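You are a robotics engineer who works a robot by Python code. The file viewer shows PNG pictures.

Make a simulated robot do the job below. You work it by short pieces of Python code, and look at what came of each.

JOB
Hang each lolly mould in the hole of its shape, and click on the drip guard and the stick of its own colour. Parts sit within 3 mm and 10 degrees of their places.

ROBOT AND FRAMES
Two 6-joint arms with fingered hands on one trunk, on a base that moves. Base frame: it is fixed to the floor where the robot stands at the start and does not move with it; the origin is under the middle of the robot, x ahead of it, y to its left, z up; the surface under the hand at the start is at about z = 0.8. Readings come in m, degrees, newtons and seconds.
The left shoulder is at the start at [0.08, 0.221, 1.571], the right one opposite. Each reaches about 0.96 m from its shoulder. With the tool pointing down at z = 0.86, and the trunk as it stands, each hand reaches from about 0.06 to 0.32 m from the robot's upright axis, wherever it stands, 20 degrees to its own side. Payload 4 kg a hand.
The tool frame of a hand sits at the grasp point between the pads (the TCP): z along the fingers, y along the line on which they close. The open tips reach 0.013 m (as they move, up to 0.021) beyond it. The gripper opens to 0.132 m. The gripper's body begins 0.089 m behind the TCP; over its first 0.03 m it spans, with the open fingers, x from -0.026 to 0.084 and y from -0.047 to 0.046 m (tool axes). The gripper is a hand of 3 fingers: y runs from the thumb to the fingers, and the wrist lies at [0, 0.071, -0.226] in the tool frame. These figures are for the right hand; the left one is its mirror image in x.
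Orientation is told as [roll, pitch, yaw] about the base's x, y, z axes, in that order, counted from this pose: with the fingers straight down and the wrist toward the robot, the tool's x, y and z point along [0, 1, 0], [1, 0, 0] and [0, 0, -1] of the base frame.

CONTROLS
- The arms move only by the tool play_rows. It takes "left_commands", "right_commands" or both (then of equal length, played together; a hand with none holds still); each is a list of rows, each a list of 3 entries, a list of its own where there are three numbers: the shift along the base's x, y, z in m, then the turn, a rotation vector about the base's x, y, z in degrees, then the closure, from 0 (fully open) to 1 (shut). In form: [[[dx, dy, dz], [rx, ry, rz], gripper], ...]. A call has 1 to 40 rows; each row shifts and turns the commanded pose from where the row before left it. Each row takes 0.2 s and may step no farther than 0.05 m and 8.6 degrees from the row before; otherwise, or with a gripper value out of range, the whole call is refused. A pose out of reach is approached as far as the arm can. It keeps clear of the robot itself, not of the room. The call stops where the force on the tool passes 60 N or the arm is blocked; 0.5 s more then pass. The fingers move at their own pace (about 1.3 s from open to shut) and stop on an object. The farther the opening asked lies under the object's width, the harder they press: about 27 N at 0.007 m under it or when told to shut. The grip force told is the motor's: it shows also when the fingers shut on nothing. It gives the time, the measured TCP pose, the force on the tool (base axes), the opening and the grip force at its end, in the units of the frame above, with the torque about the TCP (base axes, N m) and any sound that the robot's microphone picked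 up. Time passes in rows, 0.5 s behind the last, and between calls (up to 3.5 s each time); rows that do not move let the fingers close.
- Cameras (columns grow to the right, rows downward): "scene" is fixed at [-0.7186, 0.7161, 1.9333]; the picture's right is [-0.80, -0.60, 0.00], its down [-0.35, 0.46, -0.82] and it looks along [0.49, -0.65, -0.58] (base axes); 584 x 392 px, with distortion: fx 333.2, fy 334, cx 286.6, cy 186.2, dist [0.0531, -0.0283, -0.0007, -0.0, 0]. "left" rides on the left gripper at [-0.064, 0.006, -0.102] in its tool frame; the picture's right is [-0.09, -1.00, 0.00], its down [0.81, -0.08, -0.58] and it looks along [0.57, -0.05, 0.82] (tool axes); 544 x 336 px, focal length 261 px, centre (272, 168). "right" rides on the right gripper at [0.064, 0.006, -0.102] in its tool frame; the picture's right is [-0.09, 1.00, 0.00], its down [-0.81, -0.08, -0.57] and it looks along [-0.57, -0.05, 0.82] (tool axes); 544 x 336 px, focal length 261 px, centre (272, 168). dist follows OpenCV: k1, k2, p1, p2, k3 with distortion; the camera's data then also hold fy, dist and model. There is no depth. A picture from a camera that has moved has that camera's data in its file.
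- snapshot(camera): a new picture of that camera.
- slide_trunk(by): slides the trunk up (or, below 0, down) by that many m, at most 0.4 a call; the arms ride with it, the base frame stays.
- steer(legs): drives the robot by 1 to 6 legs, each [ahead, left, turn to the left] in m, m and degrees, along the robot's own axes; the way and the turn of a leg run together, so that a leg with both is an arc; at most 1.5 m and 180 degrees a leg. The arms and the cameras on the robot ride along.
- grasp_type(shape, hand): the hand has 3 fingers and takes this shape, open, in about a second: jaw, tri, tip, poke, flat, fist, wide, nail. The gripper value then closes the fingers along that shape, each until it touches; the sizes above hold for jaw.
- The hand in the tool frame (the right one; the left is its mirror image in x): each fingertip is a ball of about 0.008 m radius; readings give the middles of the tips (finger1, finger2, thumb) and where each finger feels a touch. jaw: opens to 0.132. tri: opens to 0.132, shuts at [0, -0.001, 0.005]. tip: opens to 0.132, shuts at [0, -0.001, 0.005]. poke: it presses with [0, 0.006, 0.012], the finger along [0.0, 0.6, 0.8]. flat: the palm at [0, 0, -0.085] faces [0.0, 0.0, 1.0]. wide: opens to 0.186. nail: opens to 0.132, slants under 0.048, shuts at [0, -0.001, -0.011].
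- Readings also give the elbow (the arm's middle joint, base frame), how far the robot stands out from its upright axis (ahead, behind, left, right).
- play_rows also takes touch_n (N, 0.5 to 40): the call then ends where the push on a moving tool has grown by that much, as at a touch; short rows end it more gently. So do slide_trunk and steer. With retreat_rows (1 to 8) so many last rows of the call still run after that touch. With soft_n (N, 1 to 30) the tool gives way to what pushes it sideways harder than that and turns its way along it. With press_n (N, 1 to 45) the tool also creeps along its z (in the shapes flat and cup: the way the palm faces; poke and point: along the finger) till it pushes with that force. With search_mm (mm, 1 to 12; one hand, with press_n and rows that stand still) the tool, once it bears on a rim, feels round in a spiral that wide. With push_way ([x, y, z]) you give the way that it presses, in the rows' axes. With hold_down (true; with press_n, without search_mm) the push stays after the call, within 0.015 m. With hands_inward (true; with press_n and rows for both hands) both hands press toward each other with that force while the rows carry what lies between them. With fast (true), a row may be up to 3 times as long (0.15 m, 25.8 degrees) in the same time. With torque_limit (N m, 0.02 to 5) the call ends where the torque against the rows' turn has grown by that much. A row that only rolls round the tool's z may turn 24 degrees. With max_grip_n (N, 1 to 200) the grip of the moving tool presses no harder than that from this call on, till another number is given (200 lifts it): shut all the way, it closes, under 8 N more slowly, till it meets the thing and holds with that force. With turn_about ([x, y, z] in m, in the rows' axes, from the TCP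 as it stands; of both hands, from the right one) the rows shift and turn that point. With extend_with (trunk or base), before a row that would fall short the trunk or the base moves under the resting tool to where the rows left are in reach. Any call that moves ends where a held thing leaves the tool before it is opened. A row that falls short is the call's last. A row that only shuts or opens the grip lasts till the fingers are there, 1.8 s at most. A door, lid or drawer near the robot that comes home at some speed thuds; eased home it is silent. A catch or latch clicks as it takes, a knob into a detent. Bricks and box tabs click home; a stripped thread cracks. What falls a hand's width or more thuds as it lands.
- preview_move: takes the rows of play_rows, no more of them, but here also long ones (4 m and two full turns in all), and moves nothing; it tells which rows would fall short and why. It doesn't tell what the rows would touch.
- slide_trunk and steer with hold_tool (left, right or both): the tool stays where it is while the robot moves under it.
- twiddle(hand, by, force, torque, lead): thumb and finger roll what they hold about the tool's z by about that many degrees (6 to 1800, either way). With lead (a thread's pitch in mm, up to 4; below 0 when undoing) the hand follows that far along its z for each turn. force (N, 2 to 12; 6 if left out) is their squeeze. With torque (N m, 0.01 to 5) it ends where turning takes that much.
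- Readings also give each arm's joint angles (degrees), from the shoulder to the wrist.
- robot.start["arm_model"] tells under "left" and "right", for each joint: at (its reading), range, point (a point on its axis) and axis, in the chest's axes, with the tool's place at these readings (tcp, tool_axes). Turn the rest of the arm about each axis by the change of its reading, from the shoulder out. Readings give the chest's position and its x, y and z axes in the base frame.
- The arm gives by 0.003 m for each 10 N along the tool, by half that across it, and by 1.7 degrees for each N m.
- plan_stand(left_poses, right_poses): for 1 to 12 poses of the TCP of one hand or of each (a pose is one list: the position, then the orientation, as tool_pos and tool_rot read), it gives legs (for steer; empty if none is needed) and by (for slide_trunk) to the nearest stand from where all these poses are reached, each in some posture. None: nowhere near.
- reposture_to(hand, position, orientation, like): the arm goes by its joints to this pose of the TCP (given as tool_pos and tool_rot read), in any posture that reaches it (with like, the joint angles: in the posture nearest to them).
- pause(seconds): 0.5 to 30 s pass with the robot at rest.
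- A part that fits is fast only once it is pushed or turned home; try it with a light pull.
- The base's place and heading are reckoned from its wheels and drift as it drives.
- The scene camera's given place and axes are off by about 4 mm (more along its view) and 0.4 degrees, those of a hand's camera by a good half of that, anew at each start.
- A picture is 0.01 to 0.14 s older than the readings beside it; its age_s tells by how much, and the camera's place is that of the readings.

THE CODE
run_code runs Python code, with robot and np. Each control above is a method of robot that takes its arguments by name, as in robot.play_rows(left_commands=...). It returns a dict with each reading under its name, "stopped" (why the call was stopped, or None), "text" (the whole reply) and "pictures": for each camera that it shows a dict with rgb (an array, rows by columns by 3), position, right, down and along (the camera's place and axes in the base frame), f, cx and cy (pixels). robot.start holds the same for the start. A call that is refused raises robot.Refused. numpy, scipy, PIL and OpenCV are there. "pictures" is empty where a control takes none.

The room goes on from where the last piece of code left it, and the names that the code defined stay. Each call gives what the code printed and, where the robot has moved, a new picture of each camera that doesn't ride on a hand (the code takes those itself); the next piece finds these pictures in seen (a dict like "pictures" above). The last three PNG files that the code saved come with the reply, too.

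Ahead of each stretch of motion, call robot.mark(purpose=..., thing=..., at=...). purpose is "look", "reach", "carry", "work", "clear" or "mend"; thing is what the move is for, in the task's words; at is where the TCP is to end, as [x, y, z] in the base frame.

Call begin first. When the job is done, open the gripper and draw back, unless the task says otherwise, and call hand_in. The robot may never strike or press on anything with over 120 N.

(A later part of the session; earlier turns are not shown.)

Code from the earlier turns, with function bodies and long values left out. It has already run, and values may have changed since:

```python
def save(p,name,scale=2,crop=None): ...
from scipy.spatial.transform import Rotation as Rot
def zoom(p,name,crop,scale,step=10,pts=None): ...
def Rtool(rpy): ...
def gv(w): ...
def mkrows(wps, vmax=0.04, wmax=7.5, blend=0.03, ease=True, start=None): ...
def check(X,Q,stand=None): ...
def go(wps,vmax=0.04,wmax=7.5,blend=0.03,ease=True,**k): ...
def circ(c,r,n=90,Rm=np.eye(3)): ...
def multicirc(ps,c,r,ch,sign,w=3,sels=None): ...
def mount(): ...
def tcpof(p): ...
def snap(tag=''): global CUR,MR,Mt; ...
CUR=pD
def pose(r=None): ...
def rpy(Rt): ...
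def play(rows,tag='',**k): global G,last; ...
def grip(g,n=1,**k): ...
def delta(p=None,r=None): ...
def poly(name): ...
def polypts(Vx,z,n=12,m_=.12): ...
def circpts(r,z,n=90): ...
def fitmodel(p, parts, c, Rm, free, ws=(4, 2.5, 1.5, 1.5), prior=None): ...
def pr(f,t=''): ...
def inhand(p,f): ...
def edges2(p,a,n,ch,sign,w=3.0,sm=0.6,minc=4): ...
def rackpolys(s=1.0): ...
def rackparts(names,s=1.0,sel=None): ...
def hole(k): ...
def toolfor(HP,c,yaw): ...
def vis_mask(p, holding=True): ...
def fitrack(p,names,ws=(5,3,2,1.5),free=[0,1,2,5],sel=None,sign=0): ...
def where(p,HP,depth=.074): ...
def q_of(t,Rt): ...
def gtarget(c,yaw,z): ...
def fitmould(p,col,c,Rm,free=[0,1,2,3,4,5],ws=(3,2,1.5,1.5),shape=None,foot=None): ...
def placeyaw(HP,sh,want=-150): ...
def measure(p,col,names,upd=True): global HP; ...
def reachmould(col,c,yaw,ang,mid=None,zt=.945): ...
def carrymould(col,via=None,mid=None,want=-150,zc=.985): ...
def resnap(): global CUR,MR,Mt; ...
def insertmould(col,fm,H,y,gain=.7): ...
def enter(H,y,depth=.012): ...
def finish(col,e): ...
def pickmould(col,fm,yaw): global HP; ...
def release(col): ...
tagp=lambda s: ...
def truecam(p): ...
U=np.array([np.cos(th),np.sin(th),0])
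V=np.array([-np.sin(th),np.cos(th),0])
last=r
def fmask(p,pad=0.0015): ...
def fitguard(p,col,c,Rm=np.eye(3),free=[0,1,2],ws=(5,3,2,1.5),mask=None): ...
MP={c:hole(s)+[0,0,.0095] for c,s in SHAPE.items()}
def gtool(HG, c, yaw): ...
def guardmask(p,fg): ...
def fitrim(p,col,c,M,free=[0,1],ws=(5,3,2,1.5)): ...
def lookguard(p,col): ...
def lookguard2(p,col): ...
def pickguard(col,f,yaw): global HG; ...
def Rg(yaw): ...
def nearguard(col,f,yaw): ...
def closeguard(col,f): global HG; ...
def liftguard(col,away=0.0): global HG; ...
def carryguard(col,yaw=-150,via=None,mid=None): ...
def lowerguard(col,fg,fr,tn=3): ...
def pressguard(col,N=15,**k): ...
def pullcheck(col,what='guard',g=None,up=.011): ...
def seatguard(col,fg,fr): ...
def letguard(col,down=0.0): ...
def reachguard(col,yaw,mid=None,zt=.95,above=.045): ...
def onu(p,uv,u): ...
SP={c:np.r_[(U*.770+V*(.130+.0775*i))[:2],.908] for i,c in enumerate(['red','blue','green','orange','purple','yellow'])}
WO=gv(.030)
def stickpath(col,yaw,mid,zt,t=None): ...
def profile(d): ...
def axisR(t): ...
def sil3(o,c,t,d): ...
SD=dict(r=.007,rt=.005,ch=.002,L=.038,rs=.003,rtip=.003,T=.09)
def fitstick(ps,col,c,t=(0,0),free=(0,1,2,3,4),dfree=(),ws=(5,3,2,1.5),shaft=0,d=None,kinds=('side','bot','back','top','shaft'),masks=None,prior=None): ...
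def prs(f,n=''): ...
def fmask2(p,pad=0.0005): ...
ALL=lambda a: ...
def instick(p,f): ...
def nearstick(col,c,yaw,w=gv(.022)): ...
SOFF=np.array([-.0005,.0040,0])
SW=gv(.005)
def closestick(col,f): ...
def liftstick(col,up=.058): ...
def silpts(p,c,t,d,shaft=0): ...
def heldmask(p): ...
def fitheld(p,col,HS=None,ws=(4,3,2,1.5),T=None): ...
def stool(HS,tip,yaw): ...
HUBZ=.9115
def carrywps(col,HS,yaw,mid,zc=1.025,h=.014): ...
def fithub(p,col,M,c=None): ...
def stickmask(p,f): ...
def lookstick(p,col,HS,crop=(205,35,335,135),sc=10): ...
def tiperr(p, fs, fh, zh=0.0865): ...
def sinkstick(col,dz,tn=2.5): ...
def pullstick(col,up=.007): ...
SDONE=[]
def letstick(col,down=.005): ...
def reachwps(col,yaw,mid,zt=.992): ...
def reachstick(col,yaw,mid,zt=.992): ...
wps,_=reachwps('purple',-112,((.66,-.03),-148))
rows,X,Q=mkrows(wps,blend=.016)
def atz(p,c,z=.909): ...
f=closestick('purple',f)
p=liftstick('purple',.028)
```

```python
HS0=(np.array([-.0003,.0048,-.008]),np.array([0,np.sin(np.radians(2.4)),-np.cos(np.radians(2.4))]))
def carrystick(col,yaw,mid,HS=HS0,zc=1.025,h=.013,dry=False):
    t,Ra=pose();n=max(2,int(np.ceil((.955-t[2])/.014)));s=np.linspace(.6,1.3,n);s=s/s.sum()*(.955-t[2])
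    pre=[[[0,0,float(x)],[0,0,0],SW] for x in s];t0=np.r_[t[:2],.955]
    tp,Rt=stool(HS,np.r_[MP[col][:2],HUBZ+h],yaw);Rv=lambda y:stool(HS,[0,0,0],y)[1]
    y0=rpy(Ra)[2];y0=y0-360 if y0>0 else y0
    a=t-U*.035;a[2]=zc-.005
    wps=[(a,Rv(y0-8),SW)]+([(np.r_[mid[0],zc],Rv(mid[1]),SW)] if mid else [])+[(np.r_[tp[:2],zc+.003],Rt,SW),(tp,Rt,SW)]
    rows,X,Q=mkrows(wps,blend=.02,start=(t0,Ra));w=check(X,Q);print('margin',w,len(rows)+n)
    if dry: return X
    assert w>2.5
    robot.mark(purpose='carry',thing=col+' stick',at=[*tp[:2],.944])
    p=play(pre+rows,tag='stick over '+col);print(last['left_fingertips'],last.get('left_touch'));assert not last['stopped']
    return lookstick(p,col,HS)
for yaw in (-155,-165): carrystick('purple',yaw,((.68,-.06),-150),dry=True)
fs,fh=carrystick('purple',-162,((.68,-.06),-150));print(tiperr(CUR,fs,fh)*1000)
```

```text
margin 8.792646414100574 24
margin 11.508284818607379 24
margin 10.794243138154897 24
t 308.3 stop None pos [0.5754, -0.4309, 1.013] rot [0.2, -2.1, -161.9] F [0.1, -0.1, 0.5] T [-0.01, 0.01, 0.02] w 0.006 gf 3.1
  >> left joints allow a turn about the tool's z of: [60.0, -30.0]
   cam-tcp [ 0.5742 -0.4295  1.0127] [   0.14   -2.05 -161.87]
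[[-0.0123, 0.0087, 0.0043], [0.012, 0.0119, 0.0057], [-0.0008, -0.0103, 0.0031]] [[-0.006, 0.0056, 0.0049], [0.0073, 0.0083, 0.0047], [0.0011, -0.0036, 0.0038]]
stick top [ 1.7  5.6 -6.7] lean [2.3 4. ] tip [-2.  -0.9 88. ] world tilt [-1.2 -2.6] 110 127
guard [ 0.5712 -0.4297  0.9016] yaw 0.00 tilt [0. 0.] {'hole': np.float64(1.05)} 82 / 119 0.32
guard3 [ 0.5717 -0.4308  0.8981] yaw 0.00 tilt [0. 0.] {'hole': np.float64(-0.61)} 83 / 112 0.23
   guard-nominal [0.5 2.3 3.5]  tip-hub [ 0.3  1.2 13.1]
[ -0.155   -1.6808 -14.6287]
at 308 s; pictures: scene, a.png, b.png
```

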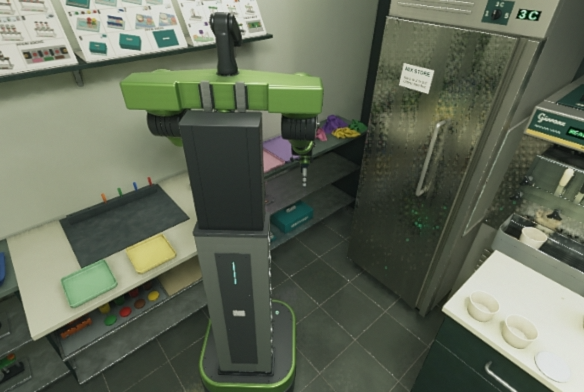

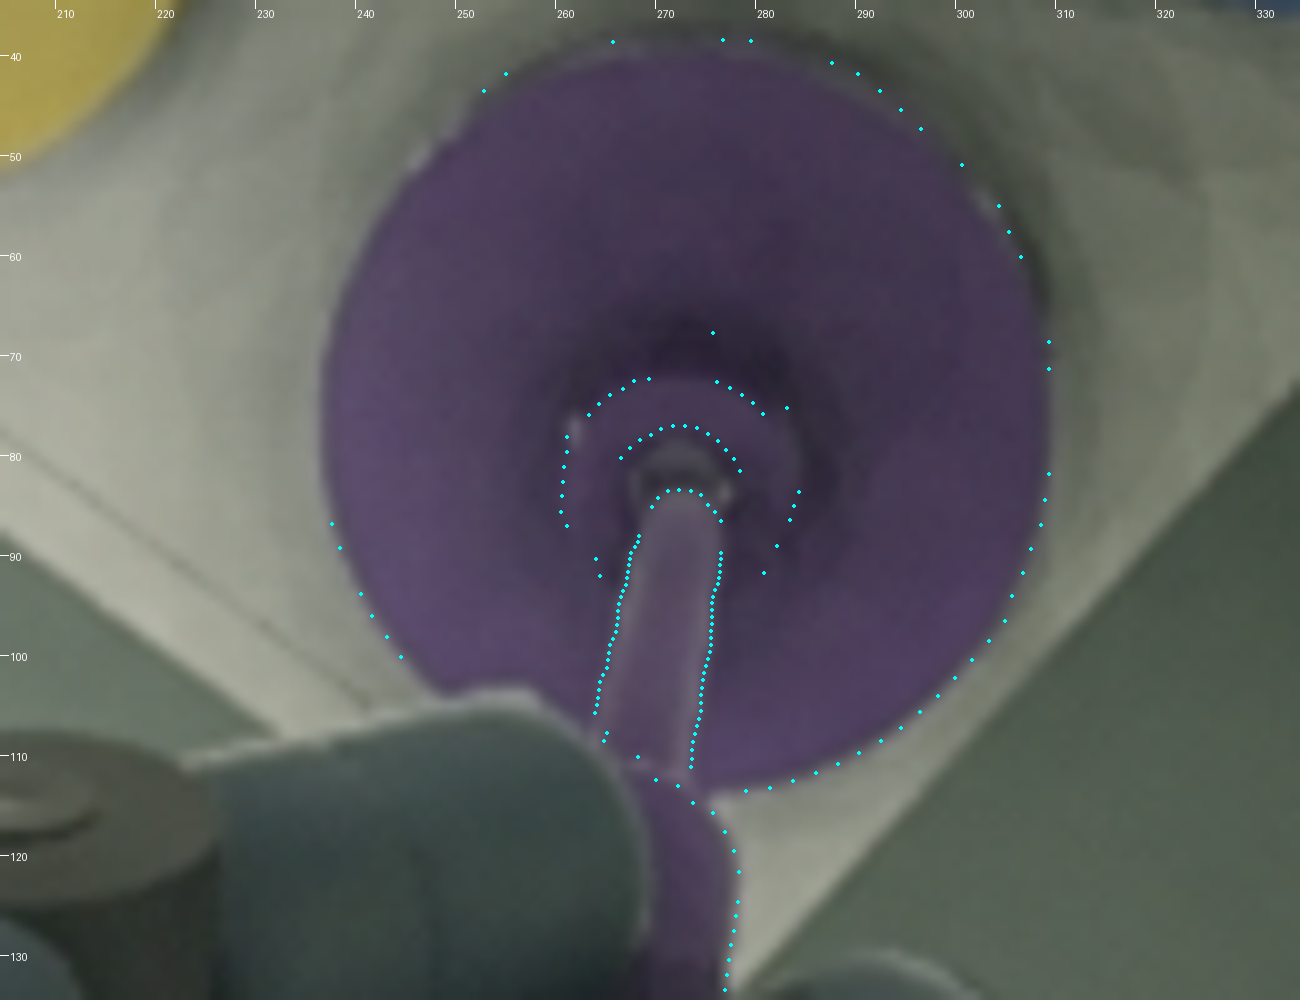

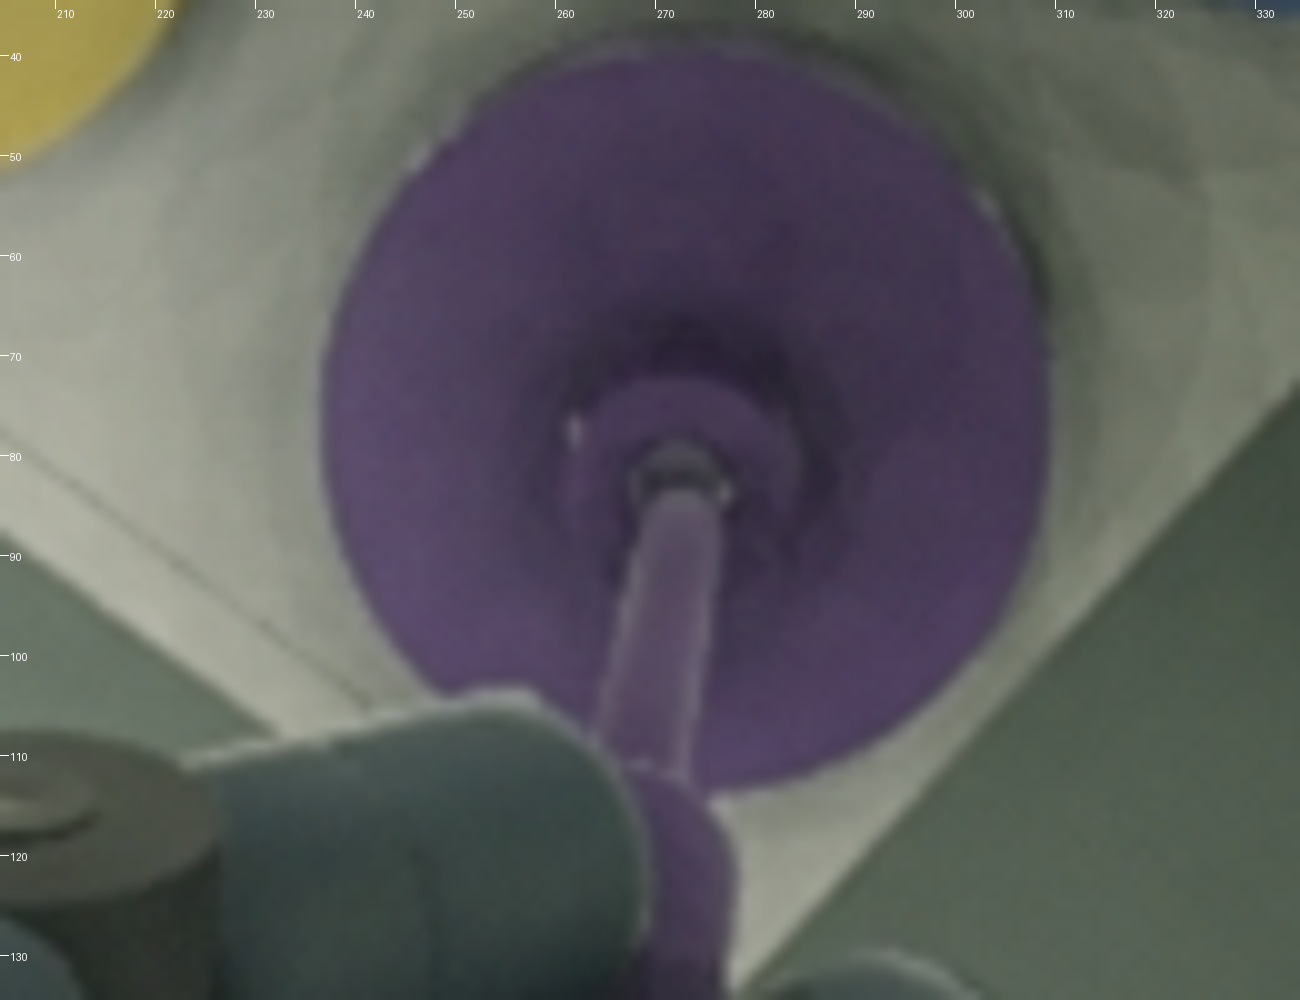

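```python
def aimstick(col,fs,fh,gap=.003,gain=.8):
    p=CUR;t,Rt=pose();e=tiperr(p,fs,fh);tip=fh['c']+[0,0,.010]-e;tiph=Rt.T@(tip-t)
    n=axisR(fs['t'])[:,2];ax=np.cross(n,[0,0,1])*.8
    if np.degrees(np.linalg.norm(ax))<.8: ax*=0
    R2=Rot.from_rotvec(ax).as_matrix()@Rt;tip2=tip+np.r_[e[:2]*gain,e[2]+gap];t2=tip2-R2@tiph;d=t2-t
    print('err',(e*1000).round(1),'turn',np.degrees(ax).round(1))
    p=play([[[d[0],d[1],d[2]*.4],np.degrees(ax).tolist(),SW],[[0,0,d[2]*.35],[0,0,0],SW],[[0,0,d[2]*.25],[0,0,0],SW]],touch_n=1.5,tag='stick near '+col)
    fs,fh=lookstick(p,col,fs['HS']);print('err now',(tiperr(p,fs,fh)*1000).round(1));return fs,fh
fs,fh=aimstick('purple',fs,fh)
```

```text
err [ -0.2  -1.7 -14.6] turn [-2.1  0.9  0. ]
t 309.4 stop None pos [0.5757, -0.4279, 1.0016] rot [1.6, -3.9, -161.9] F [-0.5, -0.3, -0.1] T [0.0, -0.03, 0.04] w 0.006 gf 2.4
  >> left joints allow a turn about the tool's z of: [60.0, -40.0]
   cam-tcp [ 0.5755 -0.4276  1.0027] [   1.64   -3.96 -161.96]
stick top [ 1.5  5.4 -6.6] lean [1.2 3.7] tip [-0.5 -0.7 88.2] world tilt [0.1 0.5] 111 124
guard [ 0.5715 -0.4328  0.9016] yaw 0.00 tilt [0. 0.] {'hole': np.float64(0.0)} 96 / 115 0.29
guard3 [ 0.5715 -0.4333  0.9001] yaw 0.00 tilt [0. 0.] {'hole': np.float64(0.0)} 90 / 112 0.22
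   guard-nominal [ 0.8 -0.8  3.5]  tip-hub [-0.5  1.6  3.1]
err now [ 0.6 -2.2 -4.8]
at 309 s; pictures: scene, a.png, b.png
```

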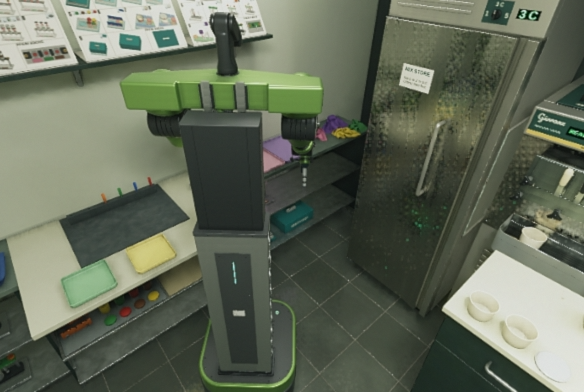

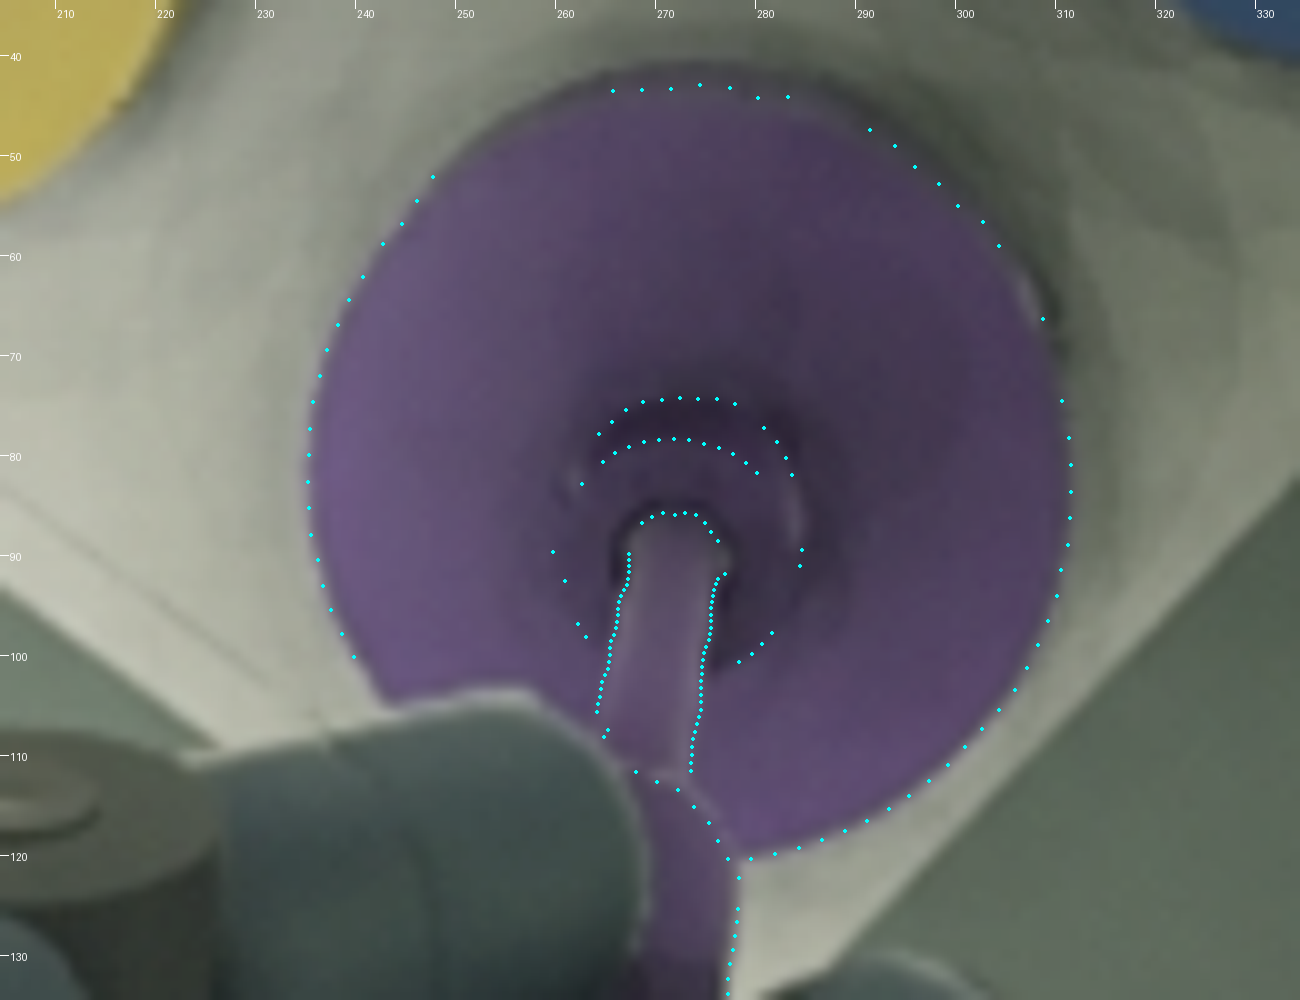

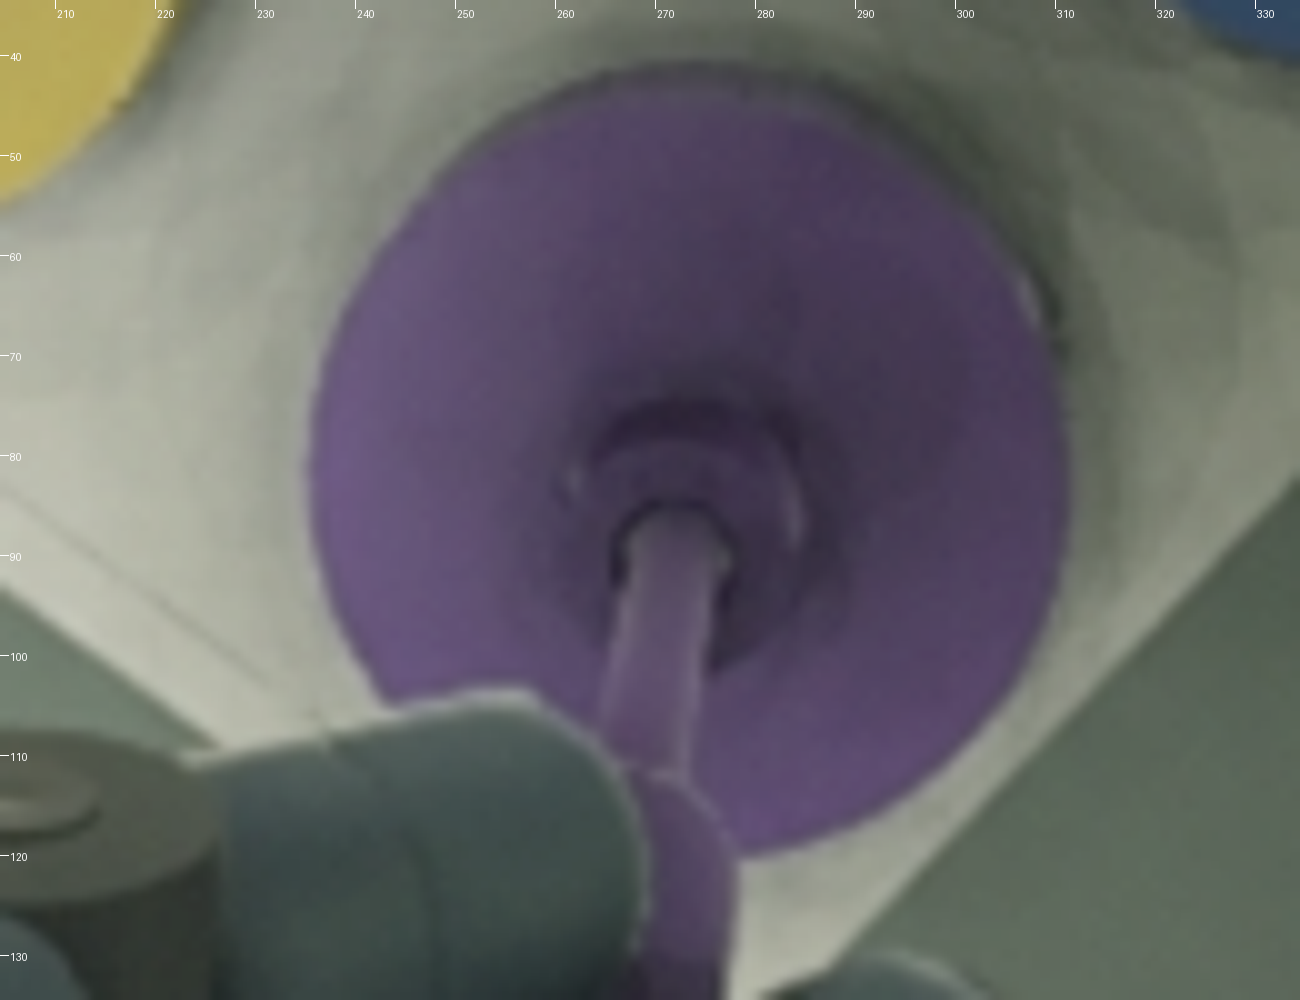

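```python
SD['T']=.100
p=sinkstick('purple',pose()[0][2]-.941)
```

```text
t 312.8 stop stopped in row 13 (left hand): the force on the tool changed by as much as was asked; the commanded pose now lies on the row's line, as far along as the tool got pos [0.5784, -0.4274, 0.9441] rot [1.6, -3.9, -161.9] F [-0.8, -0.5, 0.7] T [0.01, 0.0, -0.02] w 0.0061 gf 2.8
  >> left joints allow a turn about the tool's z of: [60.0, -60.0] | heard: snap | stopped in row 13 (left hand): the force on the tool changed by as much as was asked; the commanded pose now lies on the row's line, as far along as the tool got
   cam-tcp [ 0.5784 -0.428   0.9443] [   1.6    -3.88 -161.9 ]
[[-0.0123, 0.0087, 0.0043], [0.012, 0.0119, 0.0057], [-0.0003, -0.0102, 0.0032]] [[-0.0067, 0.0058, 0.0051], [0.007, 0.0085, 0.0042], [0.0014, -0.0026, 0.0036]]
at 313 s; pictures: scene, a.png
```

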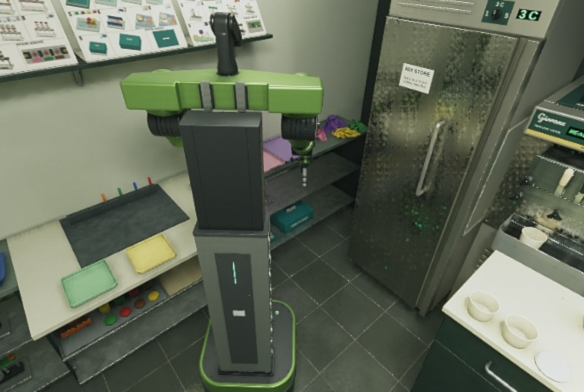

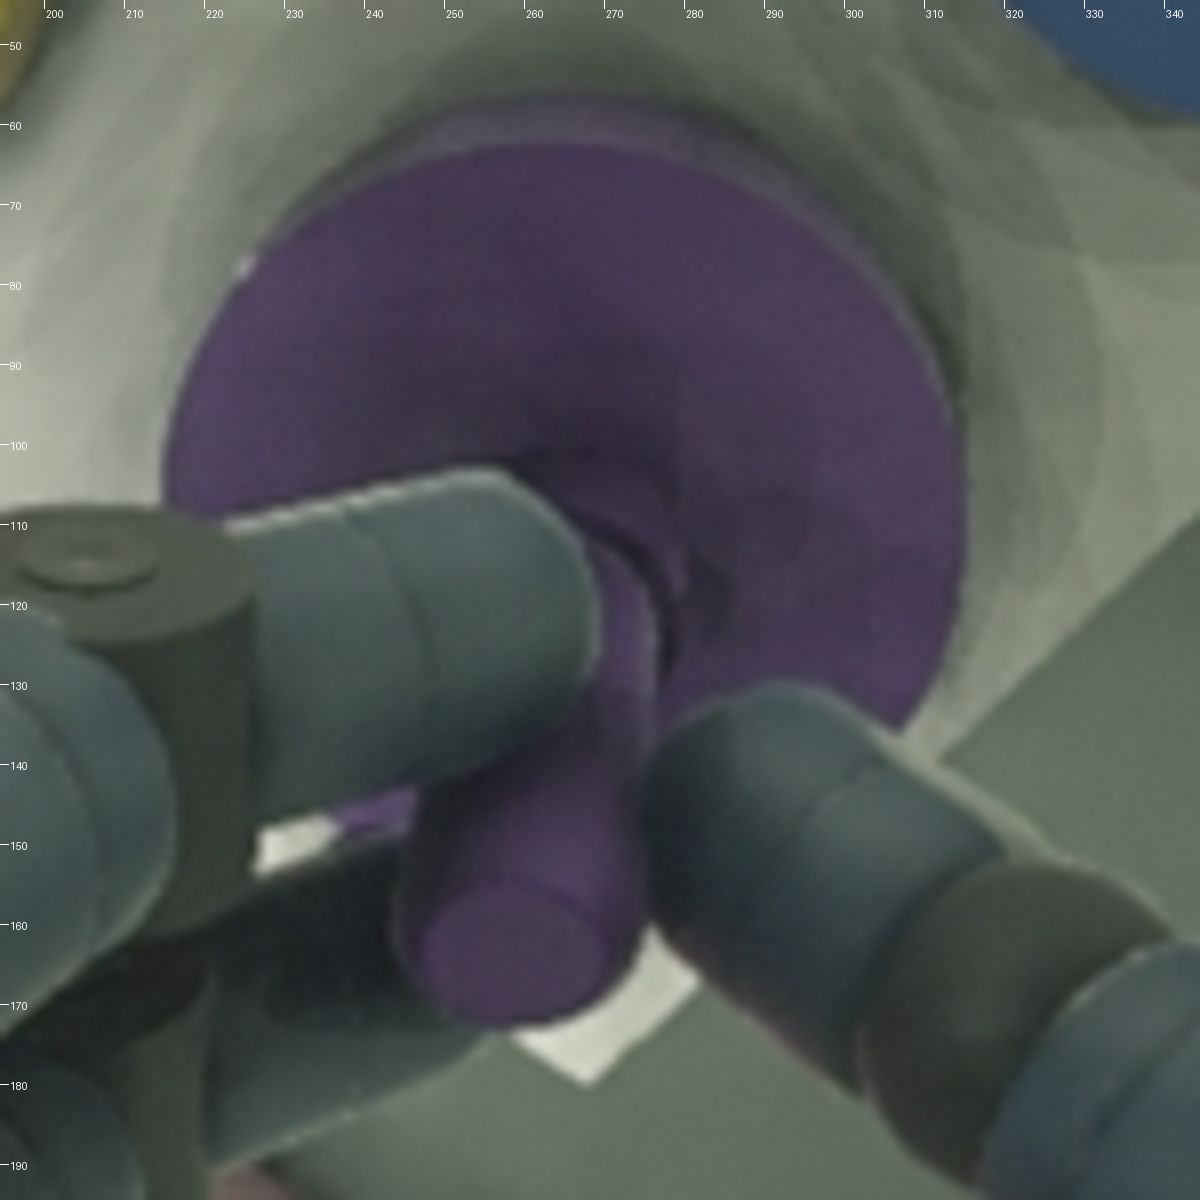

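```python
def pullstick(col,up=.007):
    robot.mark(purpose='work',thing=col+' stick',at=[*pose()[0][:2],.95])
    pP=CUR;p=play([[[0,0,up/3],[0,0,0],SW]]*3,tag='pull stick '+col);print('rose',(tcpof(p)[0]-tcpof(pP)[0])*1000)
    ims=[(255*(q['rgb'][35:190,195:345]/255.)**.7).astype(np.uint8) for q in (pP,p)]
    save(np.hstack(ims),'b.png',4.6);return p
p=pullstick('purple')
```

```text
t 313.8 stop None pos [0.5787, -0.4275, 0.9518] rot [1.6, -3.9, -161.9] F [0.4, 0.6, -0.2] T [-0.03, 0.0, -0.01] w 0.0057 gf 1.6
  >> left joints allow a turn about the tool's z of: [60.0, -70.0]
   cam-tcp [ 0.5778 -0.4276  0.9521] [   1.57   -3.86 -161.93]
rose [-0.6227  0.4416  7.7693]
at 314 s; pictures: scene, b.png
```

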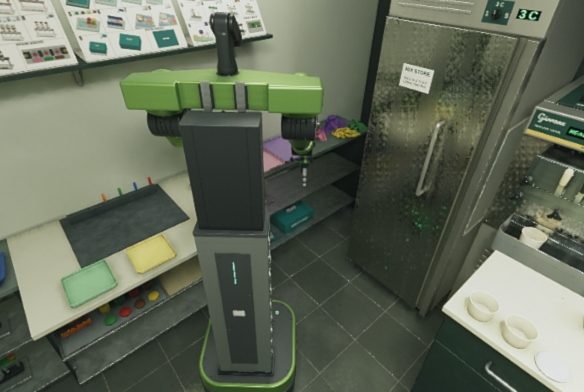

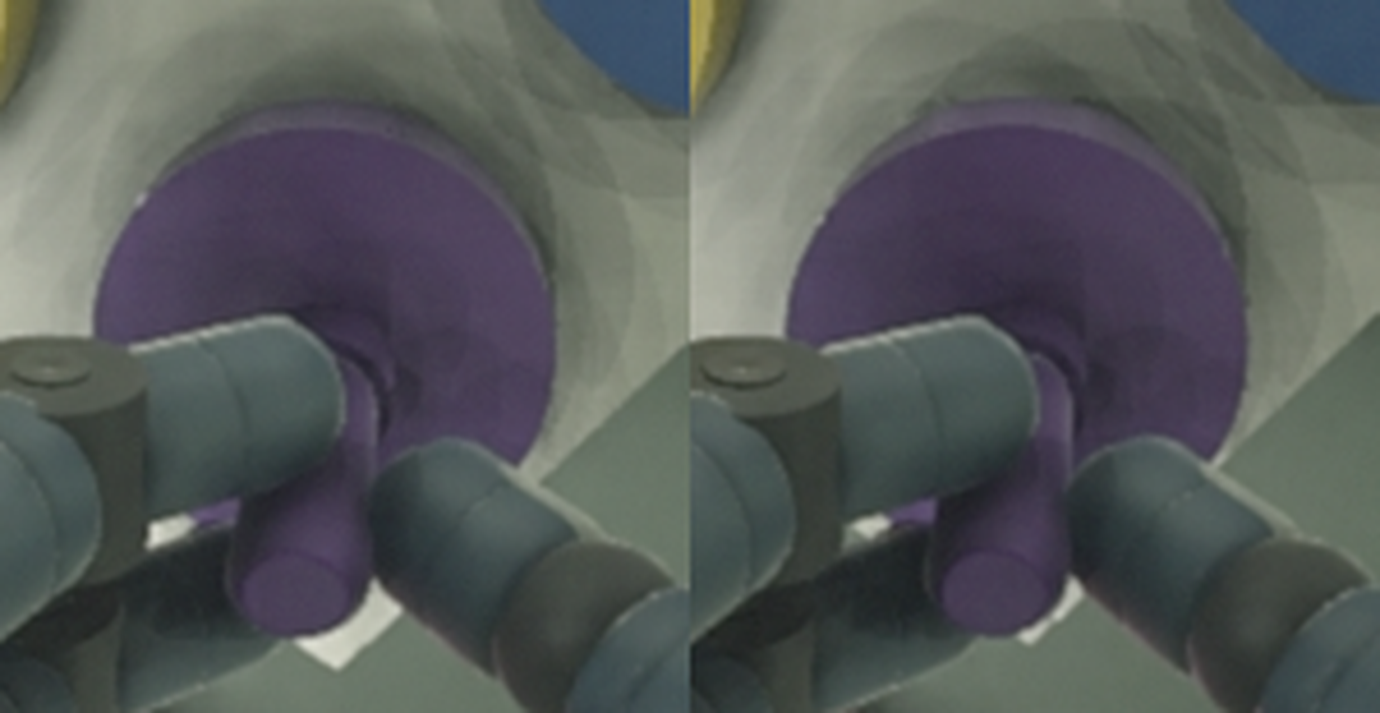

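```python
wps,_=reachwps('orange',-114,((.68,-.08),-148));rows,X,Q=mkrows(wps,blend=.016);print(check(X,Q));assert check(X,Q)>3
letstick('purple',.007)
f=reachstick('orange',-114,((.68,-.08),-148))
```

```text
15.312529099882411
t 315.6 stop None pos [0.5773, -0.4284, 0.949] rot [1.6, -3.9, -161.9] F [-0.2, -0.6, 0.4] T [-0.04, 0.03, 0.01] w 0.0282 gf 0.1
  >> left joints allow a turn about the tool's z of: [60.0, -70.0]
   cam-tcp [ 0.5763 -0.428   0.9495] [   1.66   -3.9  -161.93]
None
margin 15.262203475961954 20
t 320.8 stop None pos [0.8367, 0.1556, 0.9357] rot [0.1, -0.1, -114.2] F [0.1, -0.4, 0.2] T [-0.01, -0.04, -0.01] w 0.0288 gf 0.1
  >> left joints allow a turn about the tool's z of: [50.0, -70.0]
   cam-tcp [0.8371 0.1551 0.9356] [   0.09   -0.03 -114.17]
 [0.8342 0.1515 0.9108] [0.7666 0.3622 0.9108] tilt [0. 0.] {'r': 7.0, 'rt': 5.2, 'ch': 3.0, 'L': 40.0, 'rs': 3.0, 'rtip': 3.0, 'T': 100.0} 88 94 0.17
in hand [-0.0011  0.0045  0.0248]
at 321 s; pictures: scene, b.png, a.png
```

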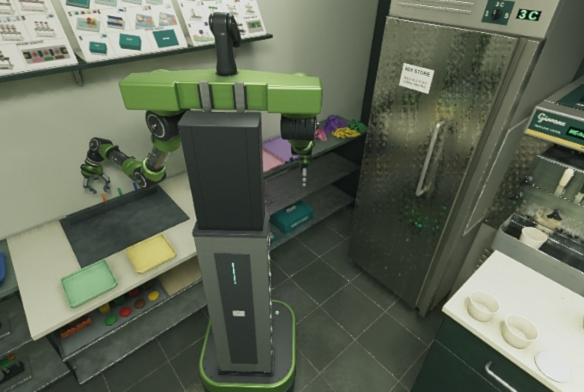

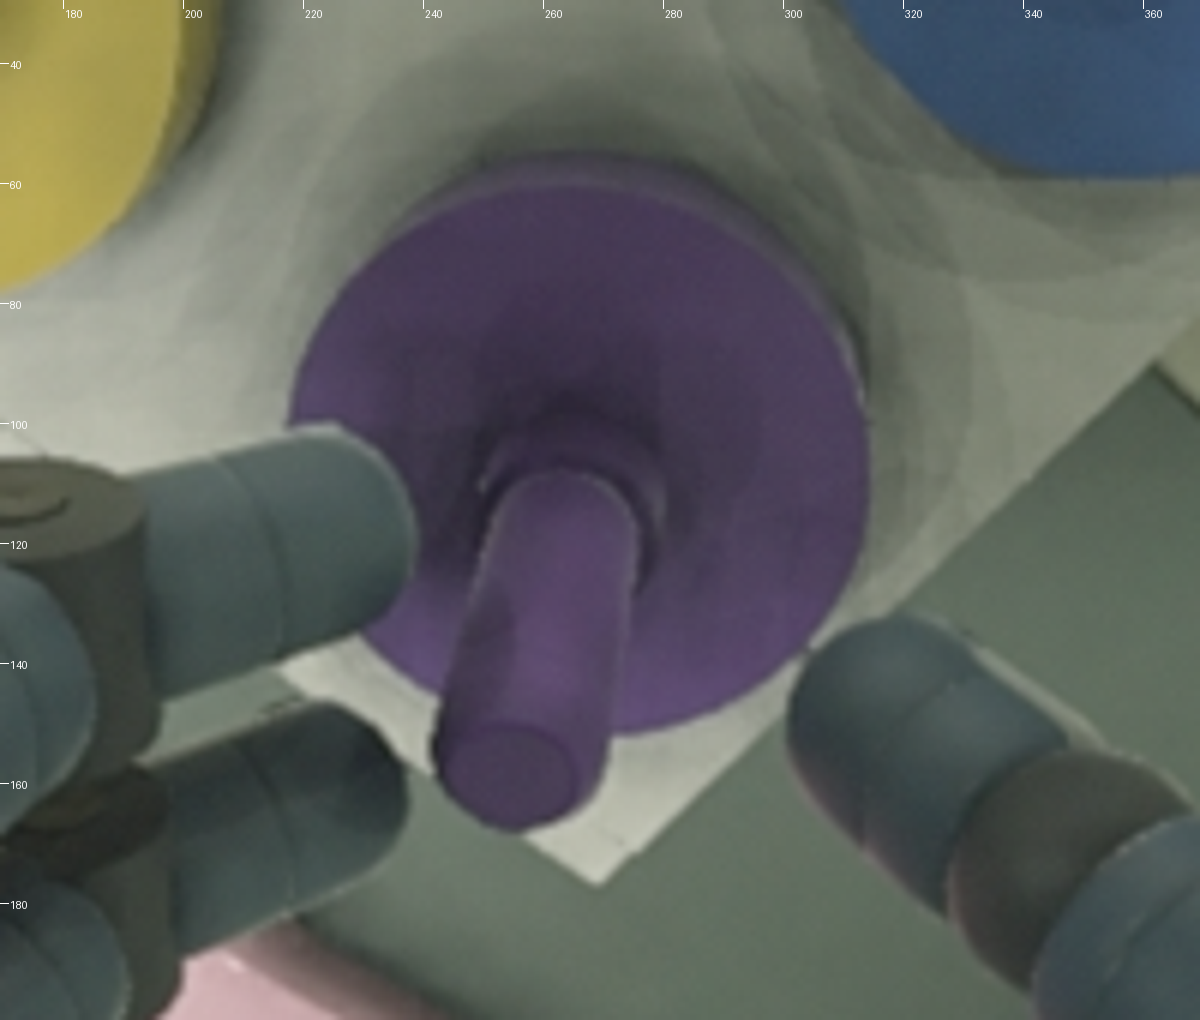

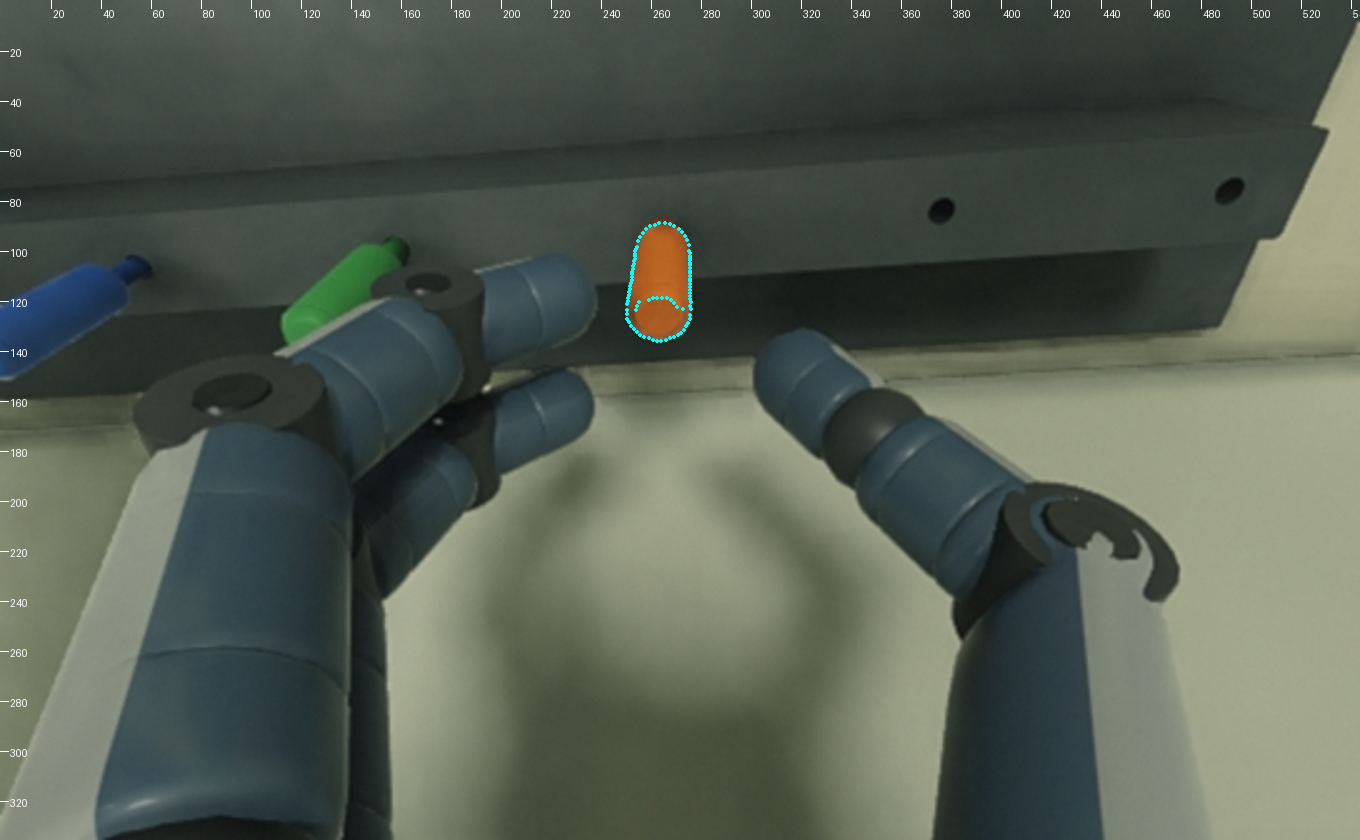

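```python
SOFF=np.array([-.0009,.0040,0])
f=nearstick('orange',atz(CUR,f['c'],.9095),-114)
f=closestick('orange',f)
```

```text
t 322.4 stop None pos [0.8344, 0.1531, 0.9006] rot [0.1, -0.1, -114.2] F [-0.5, 0.4, 0.8] T [0.03, 0.01, -0.04] w 0.0202 gf 0.0
  >> left joints allow a turn about the tool's z of: [50.0, -70.0]
   cam-tcp [0.835  0.1523 0.8997] [   0.11   -0.11 -114.13]
 [0.8346 0.1501 0.9091] [0.7673 0.361  0.9091] tilt [0. 0.] {'r': 7.0, 'rt': 5.2, 'ch': 3.0, 'L': 40.0, 'rs': 3.0, 'rtip': 3.0, 'T': 100.0} 81 93 0.19
in hand [ 0.0006  0.0022 -0.0094] [[-0.0116, 0.0184, 0.005], [0.0123, 0.0179, 0.0048], [-0.0003, -0.018, 0.0043]] None
t 324.6 stop None pos [0.837, 0.1536, 0.8979] rot [0.1, -0.2, -114.2] F [-0.4, 0.6, -0.3] T [-0.06, -0.03, 0.0] w 0.0074 gf 8.5
  >> left joints allow a turn about the tool's z of: [50.0, -70.0]
   cam-tcp [0.8366 0.1544 0.899 ] [   0.19   -0.08 -114.15]
 [0.8352 0.1505 0.9067] [0.7678 0.3615 0.9067] tilt [0. 0.] {'r': 7.0, 'rt': 5.2, 'ch': 3.0, 'L': 40.0, 'rs': 3.0, 'rtip': 3.0, 'T': 100.0} 22 24 0.24
in hand [ 0.0003  0.0041 -0.0077] [[-0.0121, 0.0093, 0.0048], [0.0117, 0.0107, 0.0038], [0.0, -0.0099, 0.003]] [[-0.006, 0.006, 0.0041], [0.0059, 0.0077, 0.0048], [0.0003, -0.0024, 0.003]]
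at 325 s; pictures: scene, a.png
```

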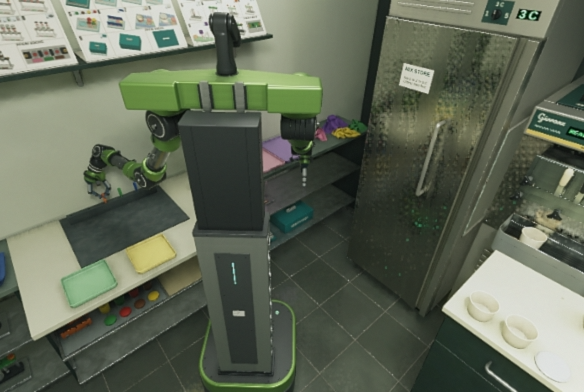

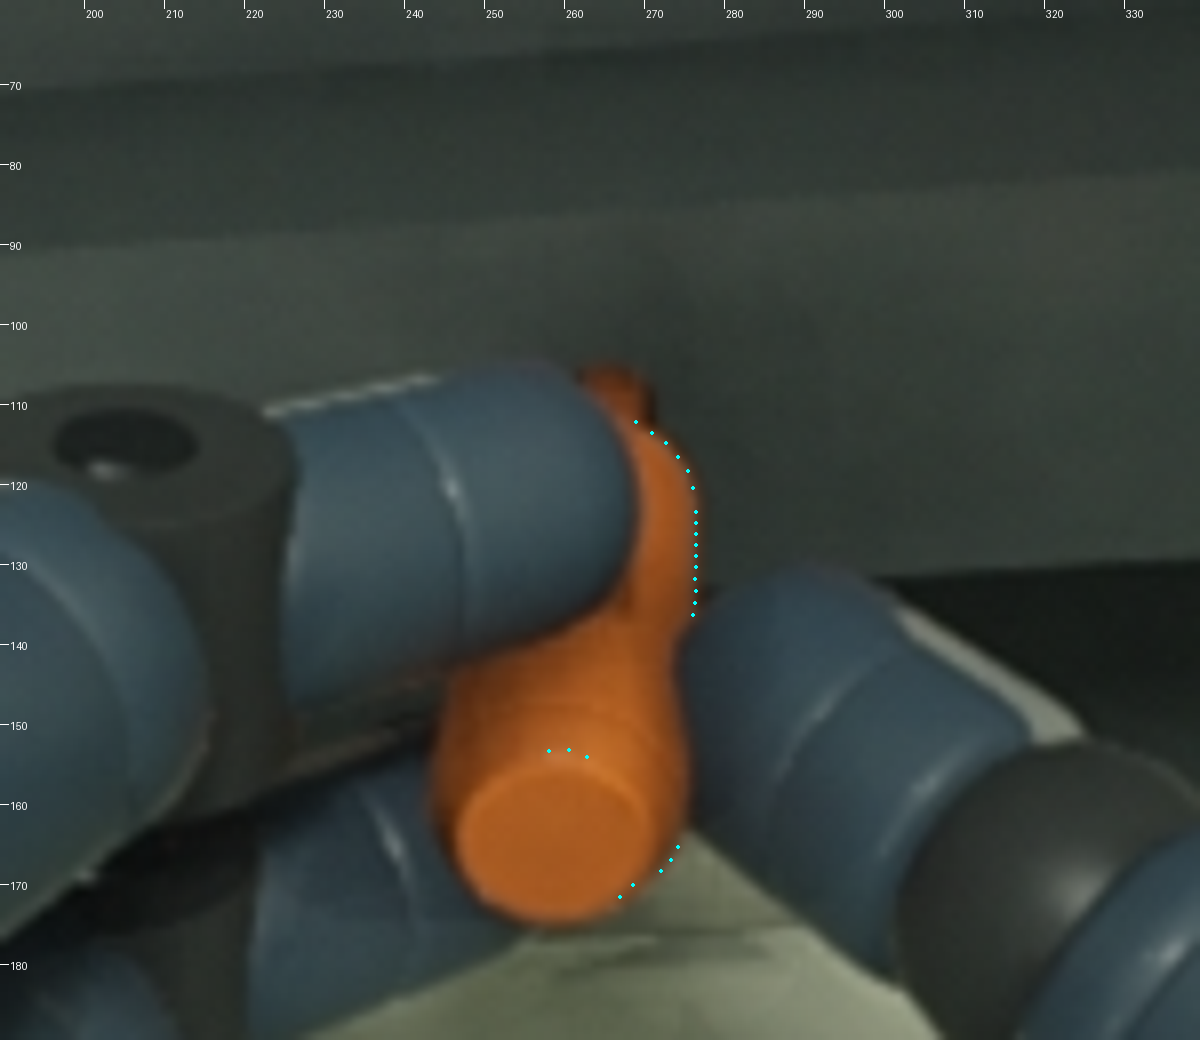

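```python
tiperr.__defaults__=(.0915,)
HS0=(np.array([0,.005,-.0085]),np.array([np.radians(.8),np.radians(3.0),-1]));HS0=(HS0[0],HS0[1]/np.linalg.norm(HS0[1]))
for yaw in (-165,-172,-180): carrystick('orange',yaw,((.67,-.08),-157),HS=HS0,zc=1.028,h=.012,dry=True)
fs,fh=carrystick('orange',-174,((.67,-.08),-157),HS=HS0,zc=1.028,h=.012);print(tiperr(CUR,fs,fh)*1000)
```

```text
margin 7.339515283092723 24
margin 10.26606318792733 24
margin 13.084686096655673 24
margin 11.076914989039764 24
t 330.7 stop None pos [0.5197, -0.3374, 1.0161] rot [0.7, -3.1, -173.9] F [-0.3, 0.2, 0.3] T [0.01, -0.04, -0.03] w 0.0059 gf 4.2
  >> left joints allow a turn about the tool's z of: [50.0, -20.0]
   cam-tcp [ 0.5209 -0.3369  1.0155] [   0.78   -2.98 -173.85]
[[-0.0118, 0.0087, 0.0051], [0.0126, 0.0106, 0.0047], [0.0, -0.0099, 0.003]] [[-0.0057, 0.0067, 0.0046], [0.0068, 0.0083, 0.0056], [0.0002, -0.0024, 0.0042]]
stick top [ 0.5  6.1 -9.5] lean [1.6 3.5] tip [-2.2 -0.1 90.2] world tilt [-0.5 -0.9] 84 111
guard [ 0.5157 -0.3371  0.9016] yaw 0.00 tilt [0. 0.] {'hole': np.float64(-0.04)} 96 / 132 0.32
guard3 [ 0.5158 -0.3379  0.8985] yaw 0.00 tilt [0. 0.] {'hole': np.float64(-0.2)} 120 / 130 0.22
   guard-nominal [ 0.2 -0.7  3.5]  tip-hub [ 0.4  0.7 13.8]
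[ -0.4553  -0.2527 -12.4988]
at 331 s; pictures: scene, a.png, b.png
```

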